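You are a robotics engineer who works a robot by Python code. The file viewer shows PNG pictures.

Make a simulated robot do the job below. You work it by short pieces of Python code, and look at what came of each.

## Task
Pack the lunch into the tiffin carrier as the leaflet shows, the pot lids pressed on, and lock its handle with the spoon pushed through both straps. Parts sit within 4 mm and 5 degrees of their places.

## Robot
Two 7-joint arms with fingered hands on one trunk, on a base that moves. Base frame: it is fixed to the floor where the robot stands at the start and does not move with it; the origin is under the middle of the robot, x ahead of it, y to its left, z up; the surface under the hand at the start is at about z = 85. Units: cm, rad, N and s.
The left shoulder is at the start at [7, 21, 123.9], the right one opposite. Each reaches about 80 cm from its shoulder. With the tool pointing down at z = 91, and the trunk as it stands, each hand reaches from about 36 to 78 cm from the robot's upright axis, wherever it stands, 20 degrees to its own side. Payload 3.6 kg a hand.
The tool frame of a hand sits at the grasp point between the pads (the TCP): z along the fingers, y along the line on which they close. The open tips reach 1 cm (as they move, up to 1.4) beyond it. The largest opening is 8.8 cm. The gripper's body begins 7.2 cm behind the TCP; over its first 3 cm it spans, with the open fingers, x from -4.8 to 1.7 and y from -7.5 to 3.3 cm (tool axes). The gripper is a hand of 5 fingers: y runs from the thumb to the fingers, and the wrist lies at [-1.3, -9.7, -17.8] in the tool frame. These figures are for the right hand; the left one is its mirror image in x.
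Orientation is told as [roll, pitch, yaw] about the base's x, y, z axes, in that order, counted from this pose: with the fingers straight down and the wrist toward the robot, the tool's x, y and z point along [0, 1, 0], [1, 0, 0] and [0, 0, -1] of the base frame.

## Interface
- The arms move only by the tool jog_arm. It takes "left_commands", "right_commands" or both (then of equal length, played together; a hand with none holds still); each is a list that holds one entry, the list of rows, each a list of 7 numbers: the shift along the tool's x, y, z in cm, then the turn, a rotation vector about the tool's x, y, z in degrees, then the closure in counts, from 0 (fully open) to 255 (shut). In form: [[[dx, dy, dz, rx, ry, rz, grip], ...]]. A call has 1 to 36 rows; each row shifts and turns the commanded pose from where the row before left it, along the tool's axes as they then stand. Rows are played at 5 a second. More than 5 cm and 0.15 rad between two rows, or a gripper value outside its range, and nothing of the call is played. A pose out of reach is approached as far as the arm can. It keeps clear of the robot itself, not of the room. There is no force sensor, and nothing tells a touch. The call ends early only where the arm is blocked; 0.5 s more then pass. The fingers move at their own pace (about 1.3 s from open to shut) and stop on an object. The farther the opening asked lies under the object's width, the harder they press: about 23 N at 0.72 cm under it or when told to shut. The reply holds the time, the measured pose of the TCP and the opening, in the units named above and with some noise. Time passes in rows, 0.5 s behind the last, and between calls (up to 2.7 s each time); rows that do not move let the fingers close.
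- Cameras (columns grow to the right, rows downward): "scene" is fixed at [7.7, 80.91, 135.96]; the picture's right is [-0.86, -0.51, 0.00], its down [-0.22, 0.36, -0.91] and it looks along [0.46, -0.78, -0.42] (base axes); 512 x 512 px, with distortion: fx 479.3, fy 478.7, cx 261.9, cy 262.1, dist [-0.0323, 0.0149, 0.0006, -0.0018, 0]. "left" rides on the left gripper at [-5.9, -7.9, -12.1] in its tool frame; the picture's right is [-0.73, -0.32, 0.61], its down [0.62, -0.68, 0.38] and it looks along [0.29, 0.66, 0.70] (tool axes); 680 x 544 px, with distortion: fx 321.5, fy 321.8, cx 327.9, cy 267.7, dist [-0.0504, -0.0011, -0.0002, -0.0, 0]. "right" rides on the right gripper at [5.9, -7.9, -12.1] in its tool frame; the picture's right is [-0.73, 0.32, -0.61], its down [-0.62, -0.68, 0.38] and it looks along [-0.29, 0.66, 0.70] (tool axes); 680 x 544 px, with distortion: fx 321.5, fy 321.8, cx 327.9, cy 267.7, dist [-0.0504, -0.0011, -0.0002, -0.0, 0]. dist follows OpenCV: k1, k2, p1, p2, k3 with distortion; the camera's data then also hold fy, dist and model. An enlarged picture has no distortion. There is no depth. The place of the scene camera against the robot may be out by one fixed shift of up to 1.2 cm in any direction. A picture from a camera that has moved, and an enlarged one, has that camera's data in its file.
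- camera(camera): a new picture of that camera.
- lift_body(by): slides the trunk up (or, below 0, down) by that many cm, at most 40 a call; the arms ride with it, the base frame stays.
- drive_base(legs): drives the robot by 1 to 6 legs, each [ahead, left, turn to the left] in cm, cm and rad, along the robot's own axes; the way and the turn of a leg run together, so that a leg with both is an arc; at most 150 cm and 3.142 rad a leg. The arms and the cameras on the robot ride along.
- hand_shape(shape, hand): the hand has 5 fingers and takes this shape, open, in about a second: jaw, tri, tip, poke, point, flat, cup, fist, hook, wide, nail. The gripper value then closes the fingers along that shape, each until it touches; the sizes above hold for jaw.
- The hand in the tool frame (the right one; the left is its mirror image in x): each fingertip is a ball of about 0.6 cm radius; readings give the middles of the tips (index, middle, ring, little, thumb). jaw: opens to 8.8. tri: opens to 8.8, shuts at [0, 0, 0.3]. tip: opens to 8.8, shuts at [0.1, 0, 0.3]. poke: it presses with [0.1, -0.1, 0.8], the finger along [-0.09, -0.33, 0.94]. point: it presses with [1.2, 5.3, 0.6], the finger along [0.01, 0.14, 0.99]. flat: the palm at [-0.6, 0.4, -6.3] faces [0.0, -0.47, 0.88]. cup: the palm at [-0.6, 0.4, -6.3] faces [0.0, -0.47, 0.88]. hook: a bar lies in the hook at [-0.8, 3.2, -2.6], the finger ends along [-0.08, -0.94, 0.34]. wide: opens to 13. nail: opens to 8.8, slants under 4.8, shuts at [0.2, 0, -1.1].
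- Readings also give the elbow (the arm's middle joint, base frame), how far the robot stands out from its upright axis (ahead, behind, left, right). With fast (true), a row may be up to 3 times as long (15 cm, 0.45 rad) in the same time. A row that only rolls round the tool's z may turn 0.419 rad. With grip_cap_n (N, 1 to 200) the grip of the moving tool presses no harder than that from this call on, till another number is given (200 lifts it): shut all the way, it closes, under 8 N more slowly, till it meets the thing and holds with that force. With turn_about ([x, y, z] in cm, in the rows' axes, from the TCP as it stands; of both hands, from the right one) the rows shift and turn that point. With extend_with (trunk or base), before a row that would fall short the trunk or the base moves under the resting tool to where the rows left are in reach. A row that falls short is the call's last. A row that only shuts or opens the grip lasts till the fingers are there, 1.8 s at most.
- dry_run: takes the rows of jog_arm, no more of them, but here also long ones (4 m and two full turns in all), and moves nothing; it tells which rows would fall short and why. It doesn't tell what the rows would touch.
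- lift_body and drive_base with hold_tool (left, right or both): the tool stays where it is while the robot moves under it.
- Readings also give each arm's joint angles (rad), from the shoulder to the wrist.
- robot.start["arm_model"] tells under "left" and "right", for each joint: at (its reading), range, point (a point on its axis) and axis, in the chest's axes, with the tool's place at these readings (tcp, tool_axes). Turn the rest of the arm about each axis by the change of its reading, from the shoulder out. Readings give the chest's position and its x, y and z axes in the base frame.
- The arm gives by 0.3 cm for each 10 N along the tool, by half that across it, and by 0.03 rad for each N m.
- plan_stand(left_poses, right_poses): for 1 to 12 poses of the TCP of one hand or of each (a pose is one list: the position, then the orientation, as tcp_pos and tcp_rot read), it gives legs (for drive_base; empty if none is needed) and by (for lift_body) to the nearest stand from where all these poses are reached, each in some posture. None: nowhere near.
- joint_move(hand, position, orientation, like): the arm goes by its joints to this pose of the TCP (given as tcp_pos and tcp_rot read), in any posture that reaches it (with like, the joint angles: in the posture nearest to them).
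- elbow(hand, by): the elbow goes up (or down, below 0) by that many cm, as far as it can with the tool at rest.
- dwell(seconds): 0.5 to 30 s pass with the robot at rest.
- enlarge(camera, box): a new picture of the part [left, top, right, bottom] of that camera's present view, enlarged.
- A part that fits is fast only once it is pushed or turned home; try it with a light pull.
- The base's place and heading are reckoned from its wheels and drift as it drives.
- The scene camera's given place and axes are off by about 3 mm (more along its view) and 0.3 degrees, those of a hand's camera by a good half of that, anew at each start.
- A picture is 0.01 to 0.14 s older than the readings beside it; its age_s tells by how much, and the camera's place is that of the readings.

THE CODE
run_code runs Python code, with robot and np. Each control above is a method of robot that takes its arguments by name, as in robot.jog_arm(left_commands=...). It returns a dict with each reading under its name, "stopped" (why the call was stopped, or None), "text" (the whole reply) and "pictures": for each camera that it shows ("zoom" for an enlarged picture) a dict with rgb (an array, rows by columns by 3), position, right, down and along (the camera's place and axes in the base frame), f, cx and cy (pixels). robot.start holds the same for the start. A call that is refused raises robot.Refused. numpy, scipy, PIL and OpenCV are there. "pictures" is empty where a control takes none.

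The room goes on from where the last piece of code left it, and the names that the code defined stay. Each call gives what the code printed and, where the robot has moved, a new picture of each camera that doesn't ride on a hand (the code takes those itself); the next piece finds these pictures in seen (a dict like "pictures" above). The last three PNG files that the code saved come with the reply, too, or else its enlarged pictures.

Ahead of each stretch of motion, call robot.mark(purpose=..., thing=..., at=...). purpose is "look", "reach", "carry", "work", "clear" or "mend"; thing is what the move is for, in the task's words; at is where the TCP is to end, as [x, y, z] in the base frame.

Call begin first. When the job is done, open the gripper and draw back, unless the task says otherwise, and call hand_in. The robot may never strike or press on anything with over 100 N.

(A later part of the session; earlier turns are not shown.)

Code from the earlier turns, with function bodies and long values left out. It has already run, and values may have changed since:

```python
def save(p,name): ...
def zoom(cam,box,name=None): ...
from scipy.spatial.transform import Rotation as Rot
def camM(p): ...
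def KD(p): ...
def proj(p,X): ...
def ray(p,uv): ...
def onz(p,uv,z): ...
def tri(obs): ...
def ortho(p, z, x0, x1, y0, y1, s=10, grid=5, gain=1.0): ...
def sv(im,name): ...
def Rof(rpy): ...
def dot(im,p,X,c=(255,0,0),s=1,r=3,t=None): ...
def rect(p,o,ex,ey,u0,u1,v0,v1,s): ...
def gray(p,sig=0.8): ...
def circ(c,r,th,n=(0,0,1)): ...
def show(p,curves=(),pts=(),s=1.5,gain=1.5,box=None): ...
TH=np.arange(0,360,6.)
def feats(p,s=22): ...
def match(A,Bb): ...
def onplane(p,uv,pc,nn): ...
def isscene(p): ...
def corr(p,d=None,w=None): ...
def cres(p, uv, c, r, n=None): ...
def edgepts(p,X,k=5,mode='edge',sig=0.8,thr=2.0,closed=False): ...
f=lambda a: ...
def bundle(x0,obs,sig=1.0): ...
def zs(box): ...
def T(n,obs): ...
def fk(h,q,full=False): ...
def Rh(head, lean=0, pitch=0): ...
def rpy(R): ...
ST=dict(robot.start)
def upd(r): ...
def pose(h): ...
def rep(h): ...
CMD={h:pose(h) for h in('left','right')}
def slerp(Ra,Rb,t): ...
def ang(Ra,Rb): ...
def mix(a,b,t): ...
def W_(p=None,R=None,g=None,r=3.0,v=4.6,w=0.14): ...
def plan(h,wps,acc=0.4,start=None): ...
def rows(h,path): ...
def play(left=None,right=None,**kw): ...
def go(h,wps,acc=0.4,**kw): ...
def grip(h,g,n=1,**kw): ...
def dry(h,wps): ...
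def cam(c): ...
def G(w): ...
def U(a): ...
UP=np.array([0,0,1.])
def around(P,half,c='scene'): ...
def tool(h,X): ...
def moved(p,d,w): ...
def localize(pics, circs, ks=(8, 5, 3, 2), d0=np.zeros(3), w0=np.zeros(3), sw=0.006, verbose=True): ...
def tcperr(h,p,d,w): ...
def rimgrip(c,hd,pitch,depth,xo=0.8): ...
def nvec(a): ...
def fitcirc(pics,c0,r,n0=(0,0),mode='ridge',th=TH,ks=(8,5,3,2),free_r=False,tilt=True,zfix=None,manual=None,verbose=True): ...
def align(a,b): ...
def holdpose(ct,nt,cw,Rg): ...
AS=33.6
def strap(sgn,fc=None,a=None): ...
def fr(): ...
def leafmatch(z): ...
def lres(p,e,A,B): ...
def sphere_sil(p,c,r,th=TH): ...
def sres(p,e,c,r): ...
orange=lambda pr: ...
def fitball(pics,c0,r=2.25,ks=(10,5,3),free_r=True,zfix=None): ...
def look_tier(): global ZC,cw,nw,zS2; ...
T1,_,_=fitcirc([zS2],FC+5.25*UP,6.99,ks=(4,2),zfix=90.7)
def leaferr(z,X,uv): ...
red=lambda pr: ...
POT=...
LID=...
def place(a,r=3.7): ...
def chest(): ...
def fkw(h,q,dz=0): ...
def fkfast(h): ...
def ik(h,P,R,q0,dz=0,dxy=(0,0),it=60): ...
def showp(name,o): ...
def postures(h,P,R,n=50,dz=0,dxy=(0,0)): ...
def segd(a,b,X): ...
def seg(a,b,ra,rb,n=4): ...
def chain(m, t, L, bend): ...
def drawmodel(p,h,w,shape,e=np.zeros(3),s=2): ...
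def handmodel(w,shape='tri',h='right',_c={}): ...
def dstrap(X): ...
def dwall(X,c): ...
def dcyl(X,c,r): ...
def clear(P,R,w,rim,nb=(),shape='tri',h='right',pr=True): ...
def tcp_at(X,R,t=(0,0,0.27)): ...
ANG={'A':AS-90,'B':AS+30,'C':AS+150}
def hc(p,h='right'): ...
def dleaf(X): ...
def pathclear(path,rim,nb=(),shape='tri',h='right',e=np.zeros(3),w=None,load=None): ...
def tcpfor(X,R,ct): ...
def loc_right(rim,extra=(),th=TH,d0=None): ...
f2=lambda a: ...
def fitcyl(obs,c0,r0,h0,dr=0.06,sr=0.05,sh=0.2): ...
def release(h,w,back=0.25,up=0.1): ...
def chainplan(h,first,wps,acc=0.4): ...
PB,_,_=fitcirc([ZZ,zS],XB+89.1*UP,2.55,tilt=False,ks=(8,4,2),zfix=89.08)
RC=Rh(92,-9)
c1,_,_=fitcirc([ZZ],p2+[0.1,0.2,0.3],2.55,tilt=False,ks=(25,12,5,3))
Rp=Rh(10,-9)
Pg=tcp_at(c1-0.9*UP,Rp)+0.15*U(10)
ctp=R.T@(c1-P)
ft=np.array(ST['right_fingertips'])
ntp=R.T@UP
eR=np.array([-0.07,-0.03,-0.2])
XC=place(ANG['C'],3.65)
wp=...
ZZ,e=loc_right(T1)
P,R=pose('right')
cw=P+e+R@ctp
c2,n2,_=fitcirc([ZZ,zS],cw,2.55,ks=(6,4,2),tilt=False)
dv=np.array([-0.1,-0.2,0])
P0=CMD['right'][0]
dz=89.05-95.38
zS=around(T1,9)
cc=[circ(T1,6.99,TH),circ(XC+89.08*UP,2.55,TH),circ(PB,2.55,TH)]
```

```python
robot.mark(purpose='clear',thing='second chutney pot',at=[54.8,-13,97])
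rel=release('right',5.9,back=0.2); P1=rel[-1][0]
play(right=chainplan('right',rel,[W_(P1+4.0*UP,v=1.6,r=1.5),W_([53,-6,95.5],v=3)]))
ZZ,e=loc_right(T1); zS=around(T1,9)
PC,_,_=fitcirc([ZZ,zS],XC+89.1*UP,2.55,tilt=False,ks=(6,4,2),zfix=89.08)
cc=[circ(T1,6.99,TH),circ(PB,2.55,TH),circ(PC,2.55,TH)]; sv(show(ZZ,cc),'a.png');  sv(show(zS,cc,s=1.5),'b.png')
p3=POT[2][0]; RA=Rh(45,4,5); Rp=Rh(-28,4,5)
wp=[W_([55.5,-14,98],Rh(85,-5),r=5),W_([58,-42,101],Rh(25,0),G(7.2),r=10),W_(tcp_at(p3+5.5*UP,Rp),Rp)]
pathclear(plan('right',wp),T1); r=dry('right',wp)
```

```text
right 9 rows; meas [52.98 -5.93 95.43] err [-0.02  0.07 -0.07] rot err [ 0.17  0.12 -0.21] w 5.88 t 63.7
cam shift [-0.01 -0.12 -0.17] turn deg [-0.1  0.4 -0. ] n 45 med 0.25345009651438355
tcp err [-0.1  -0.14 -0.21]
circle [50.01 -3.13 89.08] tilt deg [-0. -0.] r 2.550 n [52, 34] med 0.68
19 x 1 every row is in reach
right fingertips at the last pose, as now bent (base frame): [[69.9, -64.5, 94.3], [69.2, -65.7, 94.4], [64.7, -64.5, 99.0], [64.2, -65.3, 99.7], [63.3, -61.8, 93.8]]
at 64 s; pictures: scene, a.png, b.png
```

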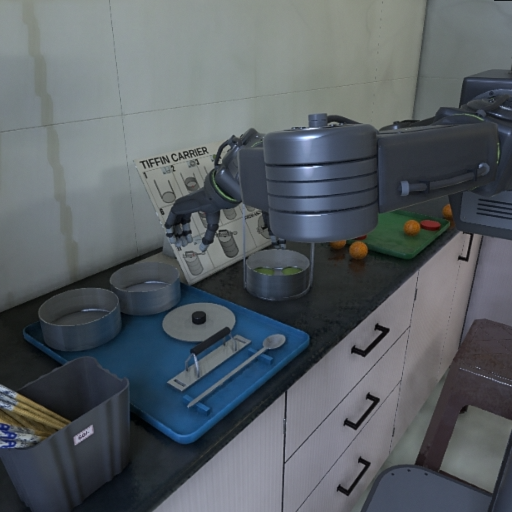

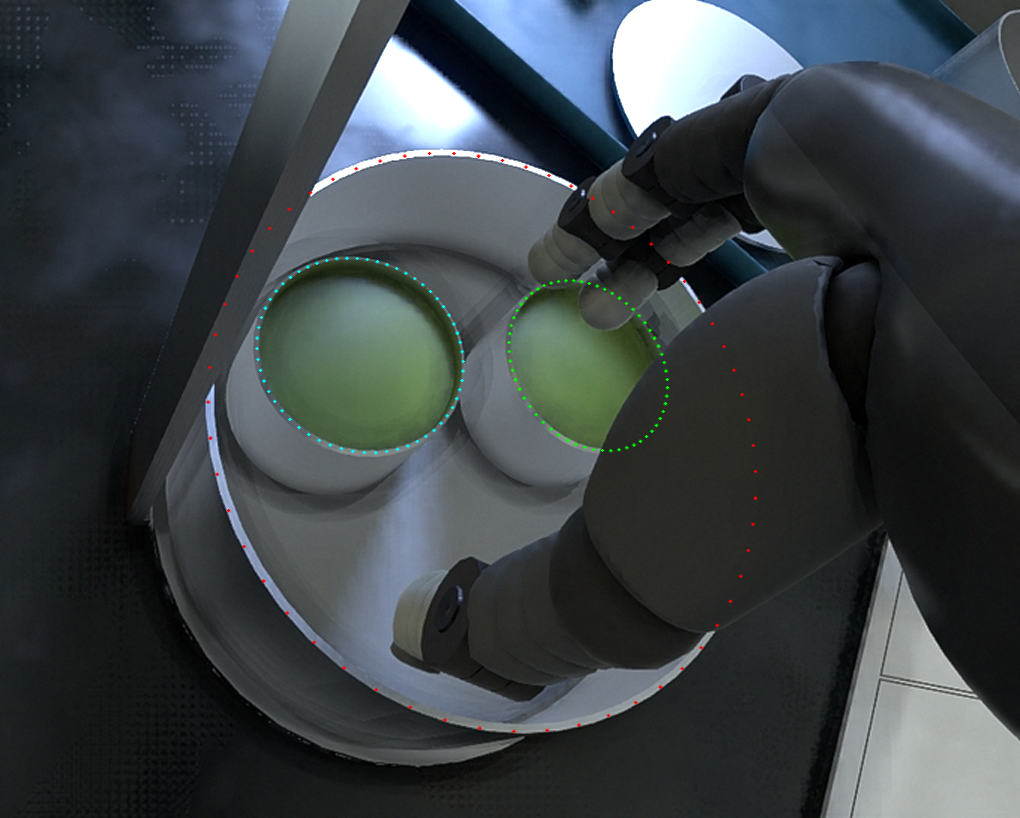

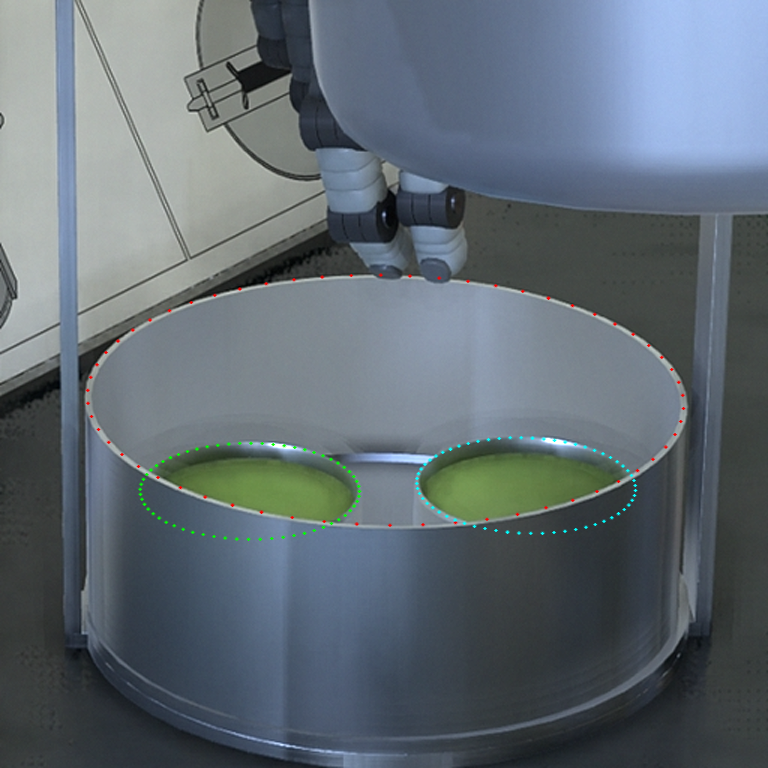

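```python
robot.mark(purpose='reach',thing='third chutney pot',at=list(p3-0.6*UP))
go('right',wp); rep('right')
ZZ=hc(around(p3,6,'right')); c1,_,_=fitcirc([ZZ],p3+[0.1,0.2,0.3],2.55,tilt=False,ks=(25,12,5,3))
sv(show(ZZ,[circ(c1,2.55,TH),circ(c1-3.2*UP,2.6,TH),tool('right',ST['right_fingertips'])]),'a.png')
R4=hc(cam('right')); sv(show(R4),'c.png'); ZI1=hc(around([76.3,-66,86],7,'right')); sv(show(ZI1),'b.png')
```

```text
right 19 rows; meas [ 66.35 -63.6   94.37] err [-0.1  -0.19  0.  ] rot err [0.14 0.38 0.09] w 7.1 t 68.1
right pos [ 66.35 -63.6   94.37] rpy [ -4.07  -4.58 -27.56] w 7.1 q [ 1.08  1.12 -1.22  1.07  0.97 -0.78  0.61] elb [ 28.1  -53.48 117.03] t 68.1
circle [ 66.38 -63.19  88.75] tilt deg [ 0. -0.] r 2.550 n [60] med 0.27
at 68 s; pictures: scene, a.png, c.png, b.png
```

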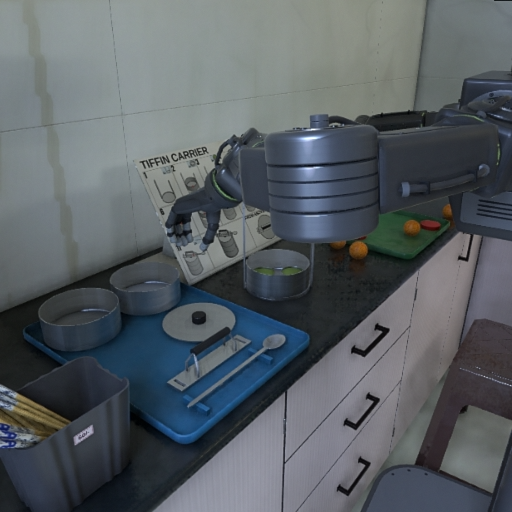

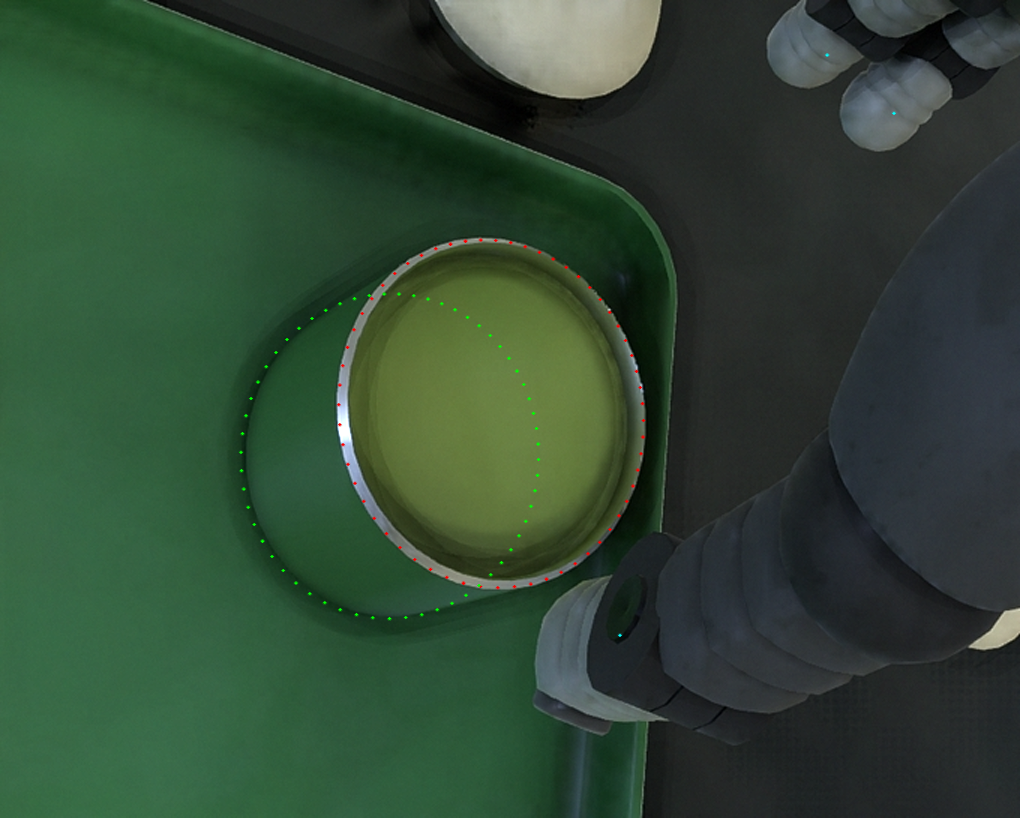

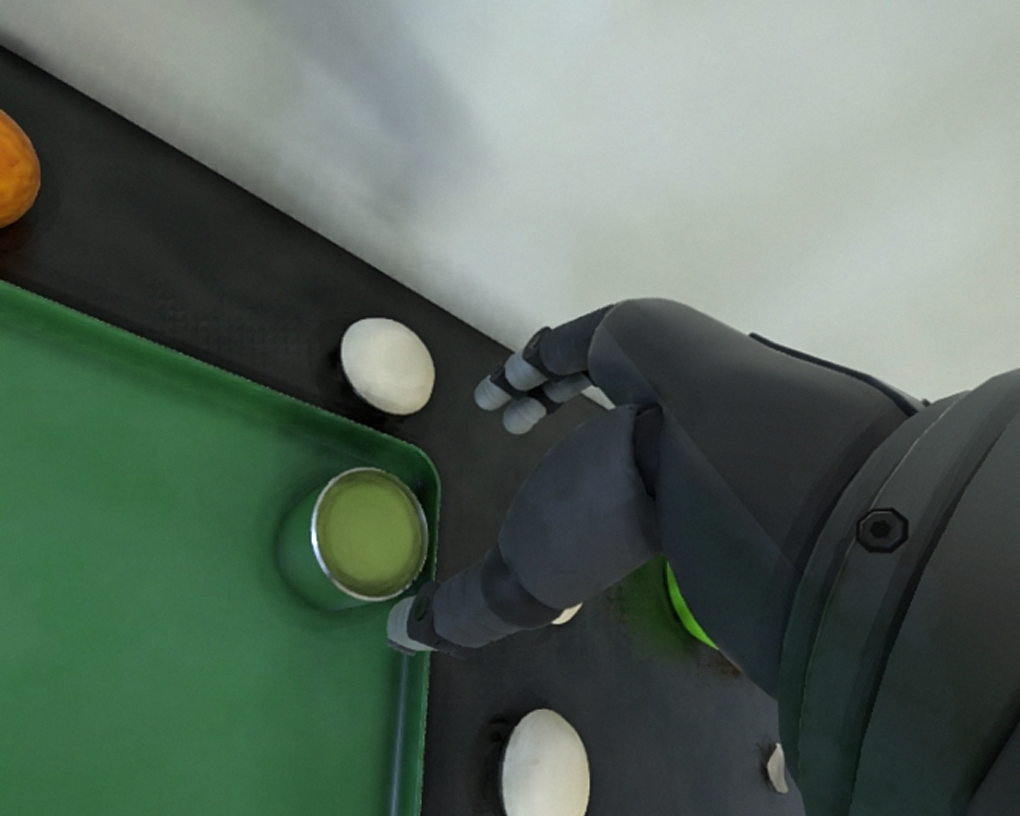

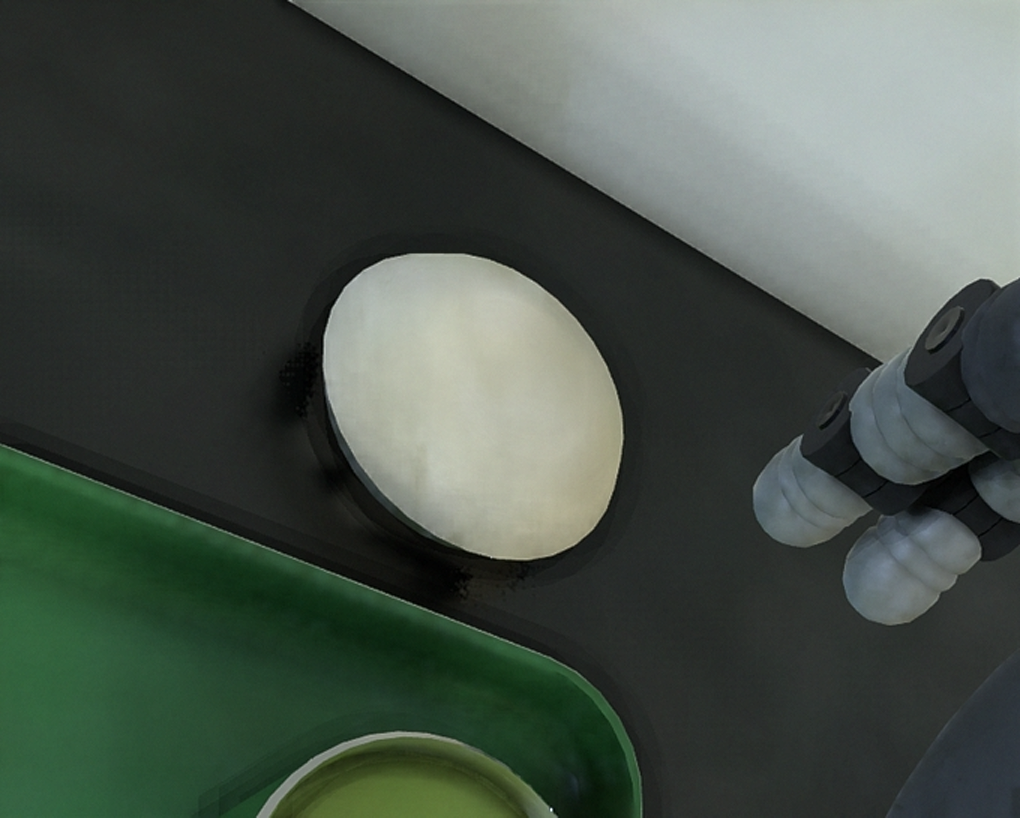

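```python
Pg=tcp_at(c1-0.85*UP,Rp)+0.15*U(-28)
go('right',[W_(Pg+2.5*UP,Rp,v=3,r=1),W_(Pg,v=1.5)])
grip('right',255,grip_cap_n=10); print(ST['right_fingertips'])
def inhand(c1):
    P,R=pose('right'); ct=R.T@(c1-P); ft=np.array(ST['right_fingertips']); ct[1]=((ft[0,1]+ft[1,1])/2+.06+ft[4,1])/2; print(ct); return ct,R.T@UP
ctp,ntp=inhand(c1)
eR=np.array([-0.08,-0.08,-0.2]); XA=place(ANG['A'],3.58)+0.15*U(AS); P0=CMD['right'][0]
wp=[W_(P0+6*UP,v=2.5,r=3),W_([59,-38,99],Rh(15,4,5),r=8),W_([58.5,-15,97],Rh(50,4,5),r=4),W_(tcpfor(XA+95.2*UP,RA,ctp),RA,v=2.5)]
pathclear(plan('right',wp),T1,e=eR,w=5.2,load=(ctp-3.3*ntp,2.6)); r=dry('right',wp)
```

```text
right 5 rows; meas [ 66.41 -63.24  88.28] err [-0.09 -0.01  0.11] rot err [0.19 0.23 0.04] w 7.1 t 70.3
right 1 rows; meas [ 66.4  -63.24  88.24] err [-0.1  -0.01  0.07] rot err [0.24 0.2  0.16] w 4.62 t 71.9
[[0.69, 2.9, 0.27], [-0.67, 2.89, 0.32], [-2.14, -0.57, -4.8], [-2.98, -0.72, -5.28], [0.03, -3.01, 0.18]]
[-0.   -0.03 -0.51]
[56.79 -8.84 95.62] strap (2.94, 'cam') wall (3.83, 'thumb') nb (9, '') leaf 12.0 load: strap 6.0 wall 1.9
[56.17 -6.61 95.12] strap (1.92, 'cam') wall (3.17, 'thumb') nb (9, '') leaf 12.4 load: strap 5.4 wall 1.4
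[55.89 -5.6  94.9 ] strap (1.03, 'flange') wall (3.29, 'thumb') nb (9, '') leaf 12.6 load: strap 4.9 wall 1.4
19 x 1 every row is in reach
right fingertips at the last pose, as now bent (base frame): [[57.4, -3.1, 94.8], [58.4, -4.1, 94.9], [56.3, -7.6, 99.8], [56.9, -8.3, 100.3], [53.7, -7.8, 94.5]]
at 72 s; pictures: scene
```

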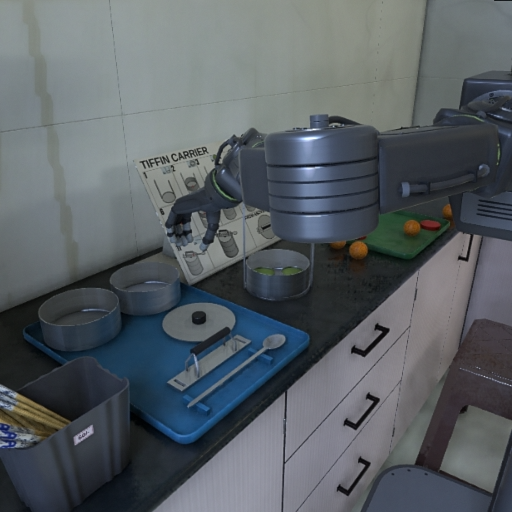

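```python
RA=Rh(47,4,5)
robot.mark(purpose='carry',thing='third chutney pot',at=list(XA+88.6*UP))
wp=[W_(P0+6*UP,v=2.5,r=3),W_([59,-38,99],Rh(15,4,5),r=8),W_([58.5,-15,97],Rh(50,4,5),r=4),W_(tcpfor(XA+95.2*UP,RA,ctp),RA,v=2.5)]
go('right',wp); rep('right')
ZZ,e=loc_right(T1)
P,R=pose('right'); cw=P+e+R@ctp; print('pot at',cw,'target',XA)
zS=around(T1+3*UP,10)
cc=[circ(T1,6.99,TH),circ(cw,2.55,TH),circ(cw-3.2*UP,2.6,TH),circ(PB,2.55,TH),circ(PC,2.55,TH),strap(-1)]
sv(show(ZZ,cc),'a.png');  sv(show(zS,cc,s=2),'b.png')
def wristclear(dz=0):
    P,R,pts,axs=fkw('right',ST['right_joint angles']); w_=pose('right')[0]+e+pose('right')[1]@[-1.3,-9.7,-17.8]+dz*UP; a=axs[5]
    X=np.vstack([circ(w_+a*t,3.85,TH,a) for t in np.linspace(-4.8,4.8,9)]); print('housing axis',a,'clear',dstrap(X).min())
wristclear(-6.3); print(clear(P+e-6.3*UP,R,5.7,T1,[(PB,2.6),(PC,2.6)]))
```

```text
right 19 rows; meas [55.86 -5.6  94.94] err [-0.03 -0.    0.04] rot err [-0.29  0.12  0.14] w 4.44 t 76.8
right pos [55.86 -5.6  94.94] rpy [-4.13 -4.7  47.5 ] w 4.44 q [ 1.06  0.58 -1.35  1.94  0.72 -1.04  0.55] elb [ 37.5  -40.88 110.91] t 76.8
cam shift [ 0.08 -0.06 -0.14] turn deg [ 0.26 -0.04 -0.  ] n 41 med 0.14529379321154473
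tcp err [ 0.09 -0.01 -0.12]
pot at [55.88 -5.64 95.32] target [55.73 -5.71  0.  ]
housing axis [ 0.87 -0.28  0.41] clear 1.4447331069506972
{'strap': (0.74, 'cam'), 'wall': (0.19, 'thumb'), 'nb': (0.61, 'index')}
at 77 s; pictures: scene, a.png, b.png
```

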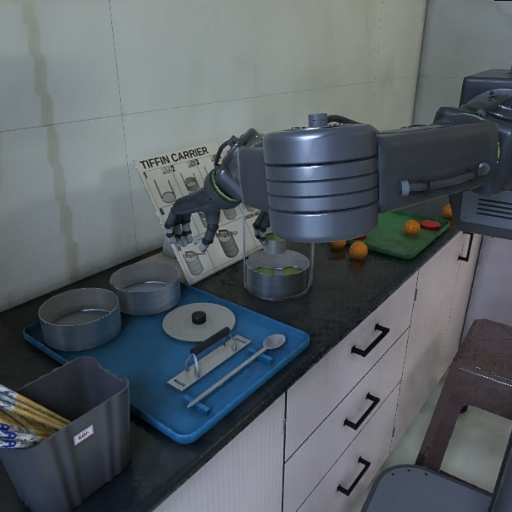

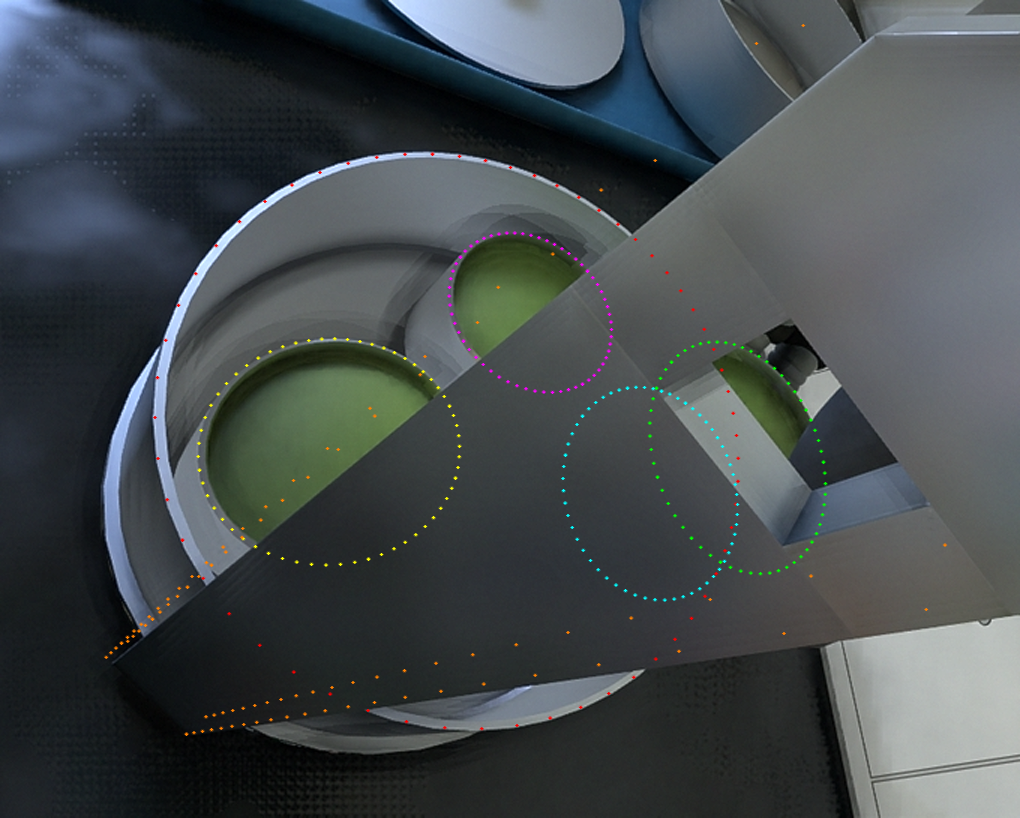

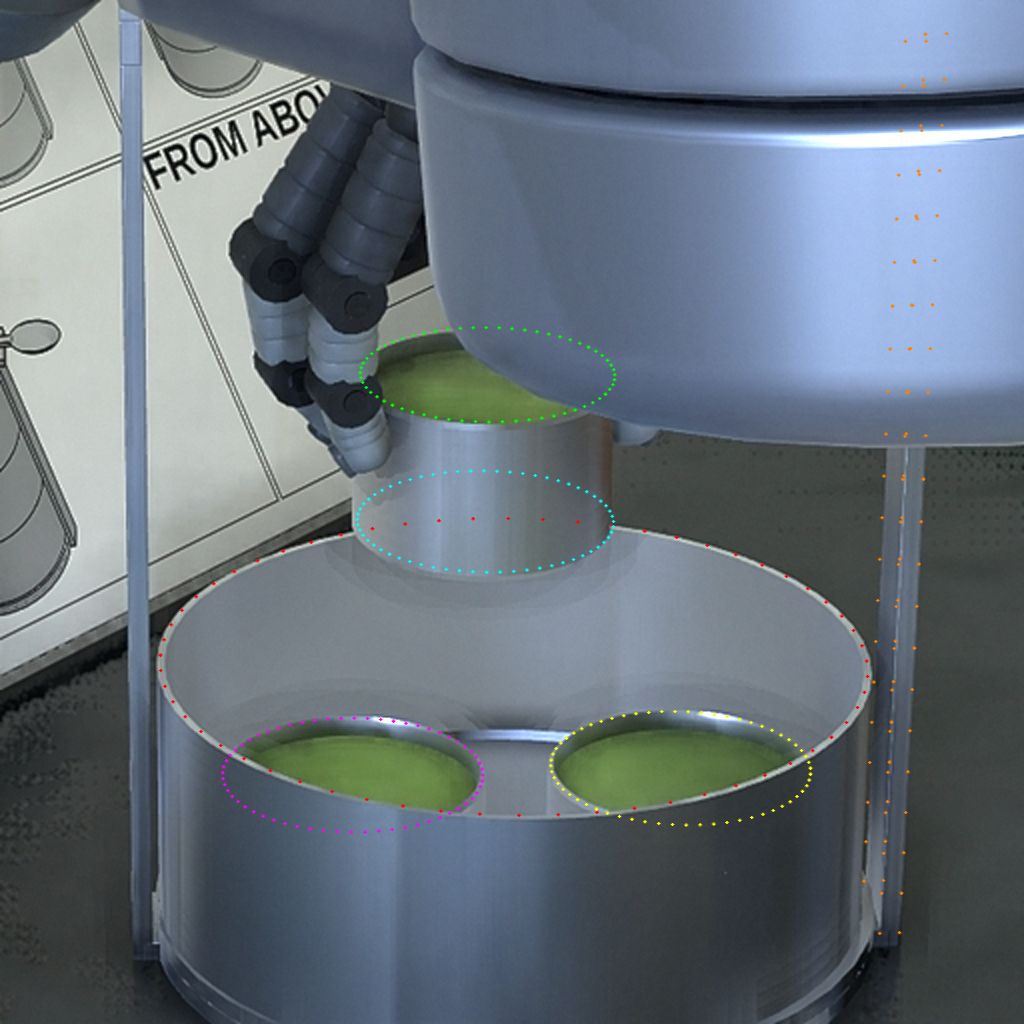

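```python
HOLE2=ZZ
dv=np.array([-0.17,-0.12,0]); P0=CMD['right'][0]; dz=89.05-95.3
go('right',[W_(P0+dv-1.6*UP,v=1.6,r=1),W_(P0+dv+(dz+1)*UP,v=1.6,r=0.3),W_(P0+dv+(dz-0.05)*UP,v=0.7)]); rep('right')
zS=around(T1,9); cc=[circ(T1,6.99,TH),circ(XA+89.08*UP,2.55,TH),circ(PB,2.55,TH),circ(PC,2.55,TH),strap(-1),strap(1)]; sv(show(zS,cc,s=2),'b.png')
```

```text
right 6 rows; meas [55.56 -5.73 88.81] err [-0.16 -0.01  0.21] rot err [-0.2   0.04  0.14] w 4.45 t 78.3
right pos [55.56 -5.73 88.81] rpy [-4.13 -4.81 47.5 ] w 4.45 q [ 0.94  0.56 -1.39  1.85  0.6  -0.92  0.54] elb [ 36.09 -40.57 107.92] t 78.3
at 78 s; pictures: scene, b.png
```

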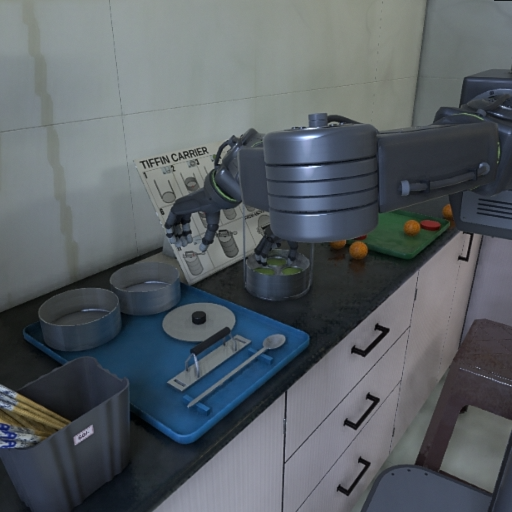

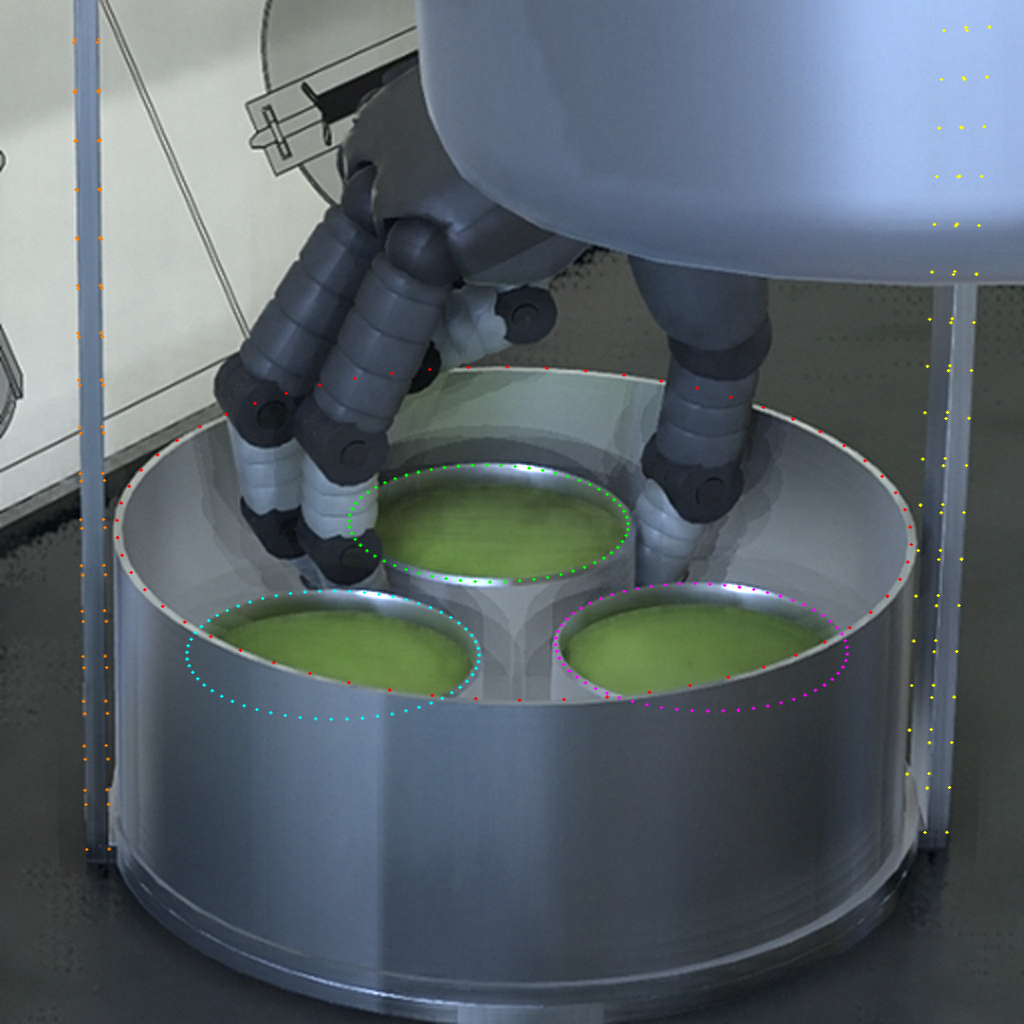

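```python
robot.mark(purpose='clear',thing='third chutney pot',at=[58.5,-11,97])
rel=release('right',5.7,back=0.0); P1=rel[-1][0]
play(right=chainplan('right',rel,[W_(P1+4.5*UP,v=1.6,r=1.5),W_([58.5,-12,97],Rh(52,3,4),v=3)]))
ZZ,e=loc_right(T1); zS=around(T1,9)
T1,_,_=fitcirc([zS],T1,6.99,tilt=False,ks=(3,2),zfix=90.7); ZZ,e=loc_right(T1)
PA,_,_=fitcirc([ZZ,zS],XA+89.1*UP,2.55,tilt=False,ks=(6,4,2))
fitcirc([zS],PA,2.55,tilt=False,ks=(3,2),zfix=89.08); fitcirc([ZZ],PA,2.55,tilt=False,ks=(3,2),zfix=89.08)
cc=[circ(T1,6.99,TH),circ(PB,2.55,TH),circ(PC,2.55,TH),circ(PA,2.55,TH),strap(-1),strap(1)]; sv(show(ZZ,cc),'a.png');  sv(show(zS,cc,s=2),'b.png')
```

```text
right 10 rows; meas [ 58.4  -12.08  97.04] err [-0.1  -0.08  0.04] rot err [-0.03  0.13  0.11] w 5.75 t 81.6
cam shift [ 0.03 -0.09 -0.13] turn deg [ 0.06 -0.11 -0.  ] n 53 med 0.03389301067874302
tcp err [ 0.05 -0.08 -0.11]
circle [53.55 -2.74 90.7 ] tilt deg [-0. -0.] r 6.990 n [60] med 0.05
cam shift [-0.04 -0.01 -0.12] turn deg [ 0.04 -0.1   0.  ] n 53 med 0.03492800443774882
tcp err [-0.02 -0.01 -0.1 ]
circle [55.64 -5.7  89.1 ] tilt deg [ 0. -0.] r 2.550 n [57, 55] med 0.53
circle [55.63 -5.73 89.08] tilt deg [-0. -0.] r 2.550 n [54] med 0.11
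circle [55.66 -5.68 89.08] tilt deg [ 0. -0.] r 2.550 n [58] med 0.45
at 82 s; pictures: scene, a.png, b.png
```

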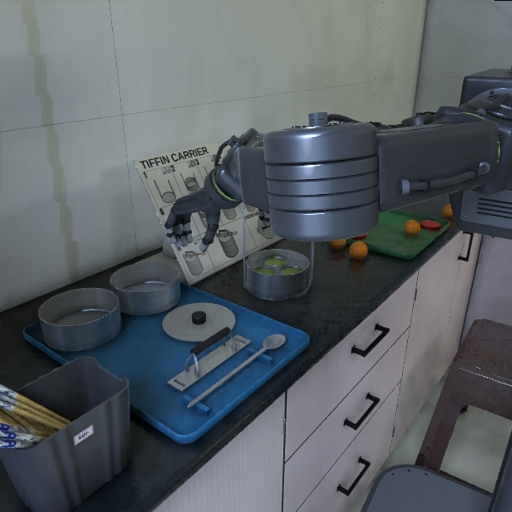

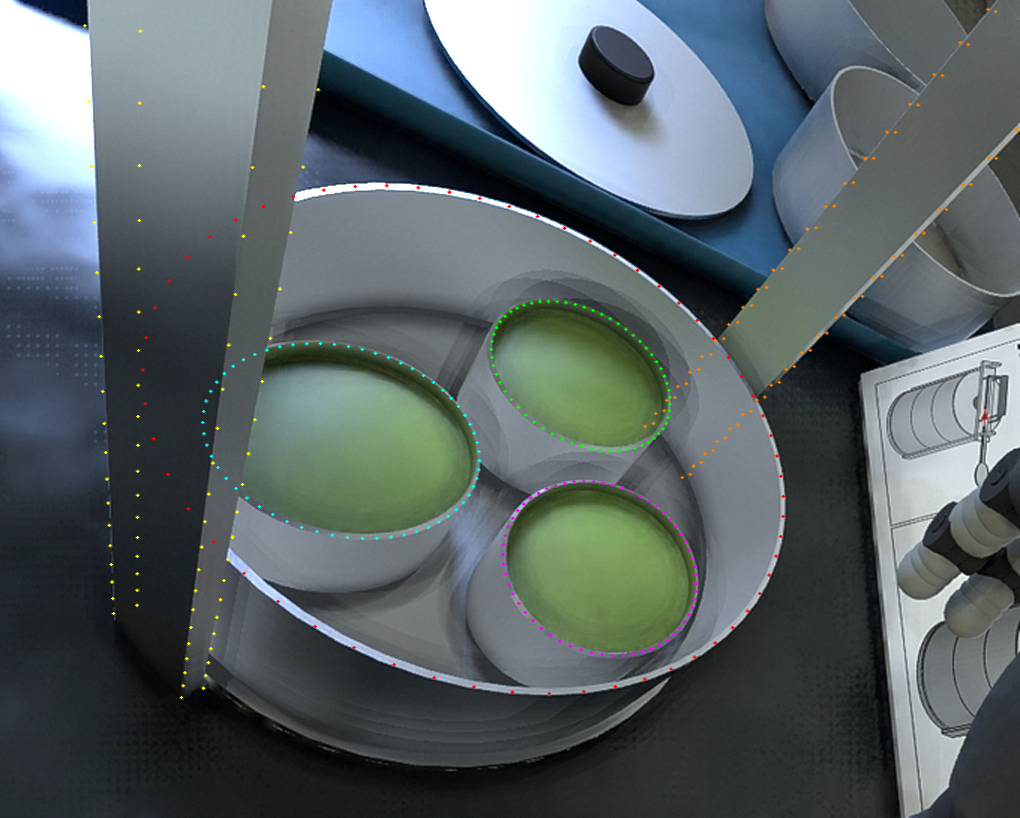

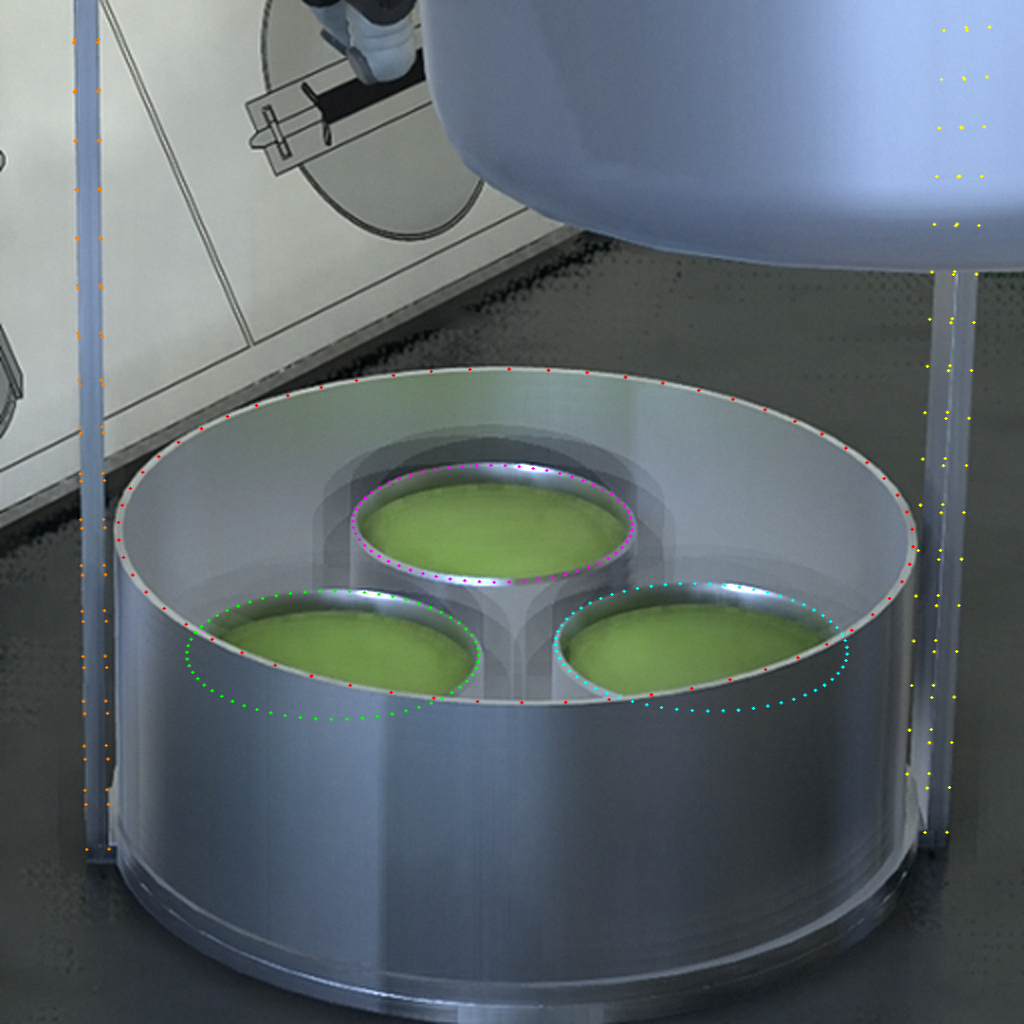

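```python
PA[2]=89.1
PB,_,_=fitcirc([ZZ,zS],PB,2.55,tilt=False,ks=(4,2),zfix=89.1,th=[TH,np.arange(-170,20,5.)]); PC,_,_=fitcirc([ZZ,zS],PC,2.55,tilt=False,ks=(4,2),zfix=89.1,th=[np.arange(-70,130,5.),np.arange(-130,70,5.)])
for P_ in (PB,PC): fitcirc([ZZ],P_,2.55,tilt=False,ks=(3,2),zfix=89.1)
PP={'A':PA,'B':PB,'C':PC}
print([np.linalg.norm(PP[a]-PP[b]) for a,b in('AB','BC','CA')],[np.linalg.norm((PP[a]-T1)[:2]) for a in 'ABC'])
for n,opts in (('A',[(45,0,3),(47,0,3),(50,0,3),(47,2,3),(50,3,1)]),('B',[(150,14,0),(153,14,0),(150,17,0),(153,10,0)]),('C',[(92,-6,0),(92,-9,0),(88,-9,0)])):
    for o in opts:
        R=Rh(*o); nb=[(PP[k]+0.2*UP,2.92 if (n!='A') else 2.62) for k in PP if k!=n]
        print(n,o,'held',clear(tcp_at(PP[n]-0.25*UP,R),R,5.7,T1,nb),'open',clear(tcp_at(PP[n]-0.25*UP,R),R,6.3,T1,nb)['wall'])
```

```text
circle [55.33  0.52 89.1 ] tilt deg [-0. -0.] r 2.550 n [46, 35] med 0.72
circle [49.97 -3.08 89.1 ] tilt deg [-0. -0.] r 2.550 n [40, 35] med 0.53
circle [55.31  0.5  89.1 ] tilt deg [0. 0.] r 2.550 n [46] med 0.60
circle [49.98 -3.08 89.1 ] tilt deg [-0.  0.] r 2.550 n [40] med 0.41
[np.float64(6.2240244961349935), np.float64(6.452984623376443), np.float64(6.246317373811027)] [np.float64(3.6218418176196563), np.float64(3.7069575494903417), np.float64(3.600730606861397)]
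A (45, 0, 3) held {'strap': (0.58, 'cam'), 'wall': (0.15, 'thumb'), 'nb': (0.74, 'index')} open (-0.01, 'thumb')
A (47, 0, 3) held {'strap': (0.81, 'cam'), 'wall': (0.06, 'thumb'), 'nb': (0.62, 'index')} open (-0.1, 'thumb')
A (50, 0, 3) held {'strap': (1.19, 'cam'), 'wall': (-0.06, 'thumb'), 'nb': (0.44, 'index')} open (-0.23, 'thumb')
A (47, 2, 3) held {'strap': (0.64, 'cam'), 'wall': (0.09, 'thumb'), 'nb': (0.59, 'index')} open (-0.07, 'thumb')
A (50, 3, 1) held {'strap': (0.42, 'cam'), 'wall': (0.03, 'thumb'), 'nb': (0.37, 'index')} open (-0.14, 'thumb')
B (150, 14, 0) held {'strap': (0.29, 'palm'), 'wall': (0.35, 'middle'), 'nb': (1.43, 'thumb')} open (0.19, 'middle')
B (153, 14, 0) held {'strap': (0.07, 'palm'), 'wall': (0.49, 'middle'), 'nb': (1.24, 'index')} open (0.33, 'middle')
B (150, 17, 0) held {'strap': (0.79, 'palm'), 'wall': (0.39, 'middle'), 'nb': (1.38, 'thumb')} open (0.24, 'middle')
B (153, 10, 0) held {'strap': (-0.58, 'palm'), 'wall': (0.43, 'middle'), 'nb': (1.32, 'index')} open (0.27, 'middle')
C (92, -6, 0) held {'strap': (1.09, 'flange'), 'wall': (0.58, 'thumb'), 'nb': (1.22, 'middle')} open (0.42, 'thumb')
C (92, -9, 0) held {'strap': (1.57, 'thumb'), 'wall': (0.64, 'thumb'), 'nb': (1.2, 'middle')} open (0.48, 'thumb')
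C (88, -9, 0) held {'strap': (1.29, 'thumb'), 'wall': (0.45, 'thumb'), 'nb': (0.93, 'middle')} open (0.29, 'thumb')
at 82 s; pictures: none, as the robot has not moved
```

```python
l1=LID[0][0]; RA=Rh(47,0,3); Rp=Rh(15,0,3)
robot.mark(purpose='reach',thing='first pot lid',at=list(l1-0.2*UP))
go('right',[W_([60,-25,97],Rh(35,0,3),G(7.3),r=6),W_(tcp_at(l1+4.5*UP,Rp),Rp)]); rep('right')
def seelid(l):
    z=hc(around(l,6,'right'))
    # top face against the tray on the far side, against the skirt on the near side
    c,_,_=fitcirc([z],l+[0.05,0.2,0.25],2.92,mode='edge',tilt=False,ks=(20,10,4,2.5)); return z,c
ZZ,c1=seelid(l1)
sv(show(ZZ,[circ(c1,2.92,TH),circ(c1-1.15*UP,2.92,TH),tool('right',ST['right_fingertips'])],gain=1.8),'a.png')
```

```text
right 9 rows; meas [ 60.79 -41.59  91.16] err [ 0.15 -0.04  0.09] rot err [ 0.34  0.05 -0.08] w 7.14 t 84.6
right pos [ 60.79 -41.59  91.16] rpy [ 0.34 -3.04 14.9 ] w 7.14 q [ 0.96  1.24 -1.29  1.68  1.14 -0.61  0.31] elb [ 24.38 -54.72 117.22] t 84.6
circle [ 60.93 -41.36  86.21] tilt deg [0. 0.] r 2.920 n [53] med 0.36
at 85 s; pictures: scene, a.png
```

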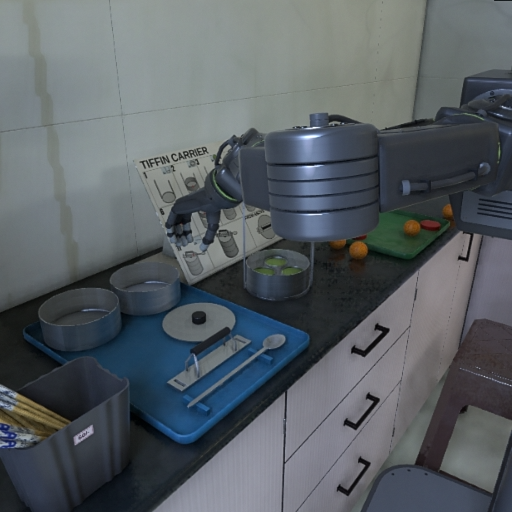

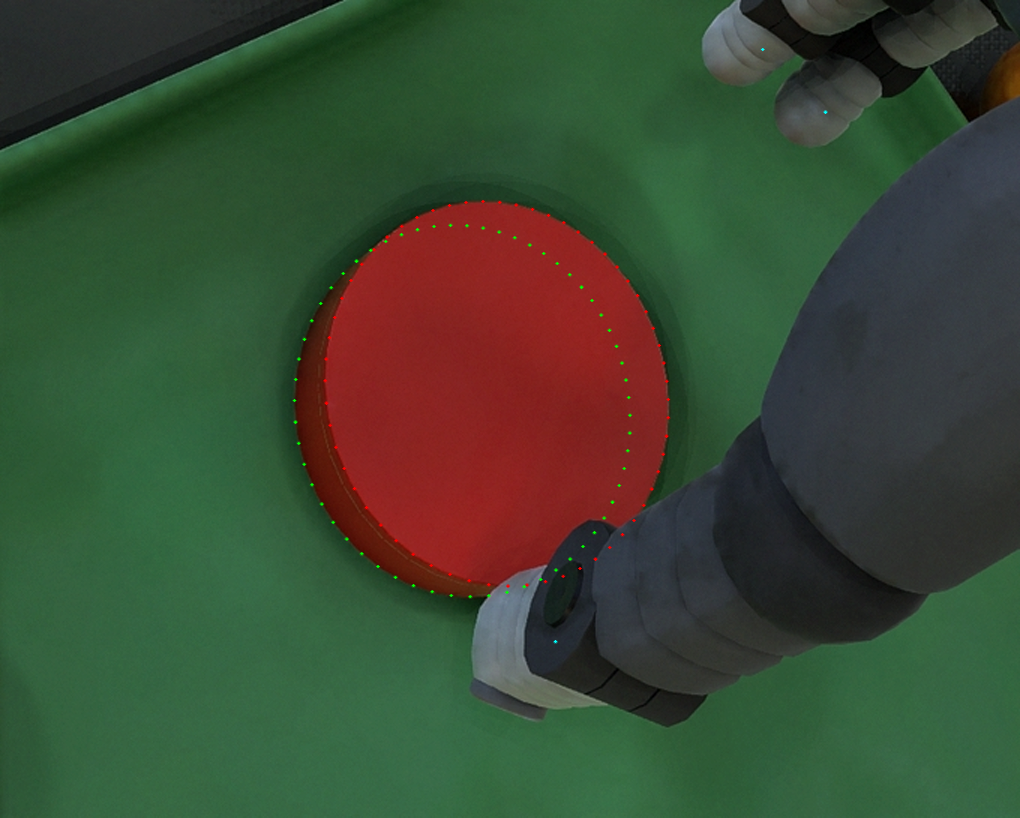

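```python
def alongray(p,c,z): d=c-p['position']; return p['position']+d*(z-p['position'][2])/d[2]
c1=alongray(ZZ,c1,86.42); print(c1)
Pg=np.r_[c1[:2],86.2]+0.1*U(15)
go('right',[W_(Pg+1.2*UP,v=2.5,r=0.5),W_(Pg,v=1.0)])
grip('right',255,grip_cap_n=16); print(ST['right_fingertips'])
ZZ=hc(around(tool('right',[0,0,0]),5,'right')); P,R=pose('right')
sv(show(ZZ,[circ(c1,2.89,TH),circ(c1-1.15*UP,2.89,TH),tool('right',ST['right_fingertips'])],gain=1.8),'a.png')
```

```text
[ 60.81 -41.32  86.42]
right 4 rows; meas [ 60.87 -41.15  86.48] err [-0.03  0.14  0.28] rot err [0.23 0.26 0.08] w 7.14 t 85.8
right 1 rows; meas [ 60.69 -41.27  86.38] err [-0.21  0.02  0.18] rot err [ 0.19  0.61 -0.14] w 4.8 t 87.8
[[0.61, 2.26, 0.24], [-0.69, 2.61, 0.3], [-2.06, -0.59, -5.03], [-2.98, -0.6, -5.48], [0.0, -3.76, 0.18]]
at 88 s; pictures: scene, a.png
```

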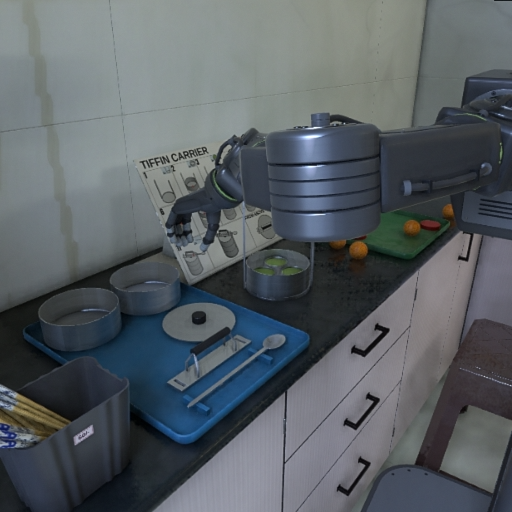

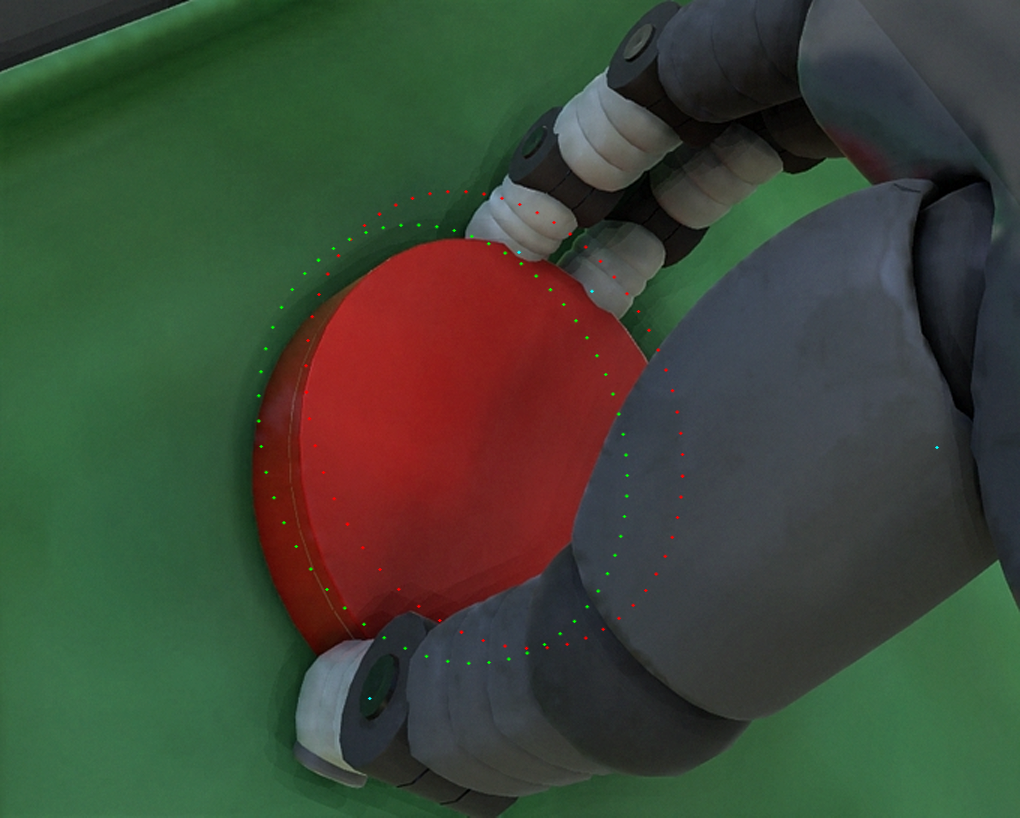

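```python
robot.mark(purpose='carry',thing='first pot lid',at=list(PA))
P0=CMD['right'][0]
wp=[W_(P0+5*UP,v=2,r=3),W_([60,-24,94.5],Rh(38,0,3),r=6),W_([58.2,-10.5,93.2],RA,v=3)]
go('right',wp); rep('right'); print(ST['right_fingertips'])
eR=np.array([-0.02,-0.01,-0.1]); ZT,e=loc_right(T1)
P,R=pose('right'); cw=P+e+R@[0,-0.65,-0.1]
z=hc(around(tool('right',[0,-0.5,0]),5,'right')); ZZ=moved(z,ZT['position']-z['position'],Rot.from_matrix(camM(ZT).T@camM(z)).as_rotvec())
zS=around(cw,5)
cc=[circ(cw,2.89,TH),circ(cw-1.15*UP,2.89,TH)]
sv(show(ZZ,cc,gain=1.8),'a.png'); sv(show(zS,cc,s=2),'b.png')
```

```text
right 13 rows; meas [ 58.17 -10.49  93.33] err [-0.03  0.01  0.13] rot err [-0.06  0.05 -0.02] w 4.71 t 91.8
right pos [ 58.17 -10.49  93.33] rpy [ 0.   -2.92 46.98] w 4.71 q [ 1.06  0.68 -1.35  1.84  0.93 -0.9   0.37] elb [ 36.4  -43.95 111.69] t 91.8
[[0.76, 2.36, 0.38], [-0.72, 2.67, 0.4], [-2.09, -0.51, -5.49], [-3.08, -0.6, -5.91], [0.02, -3.67, 0.21]]
cam shift [-0.13 -0.02 -0.17] turn deg [ 0.18 -0.13  0.  ] n 50 med 0.09315769674597636
tcp err [-0.1   0.01 -0.14]
at 92 s; pictures: scene, a.png, b.png
```

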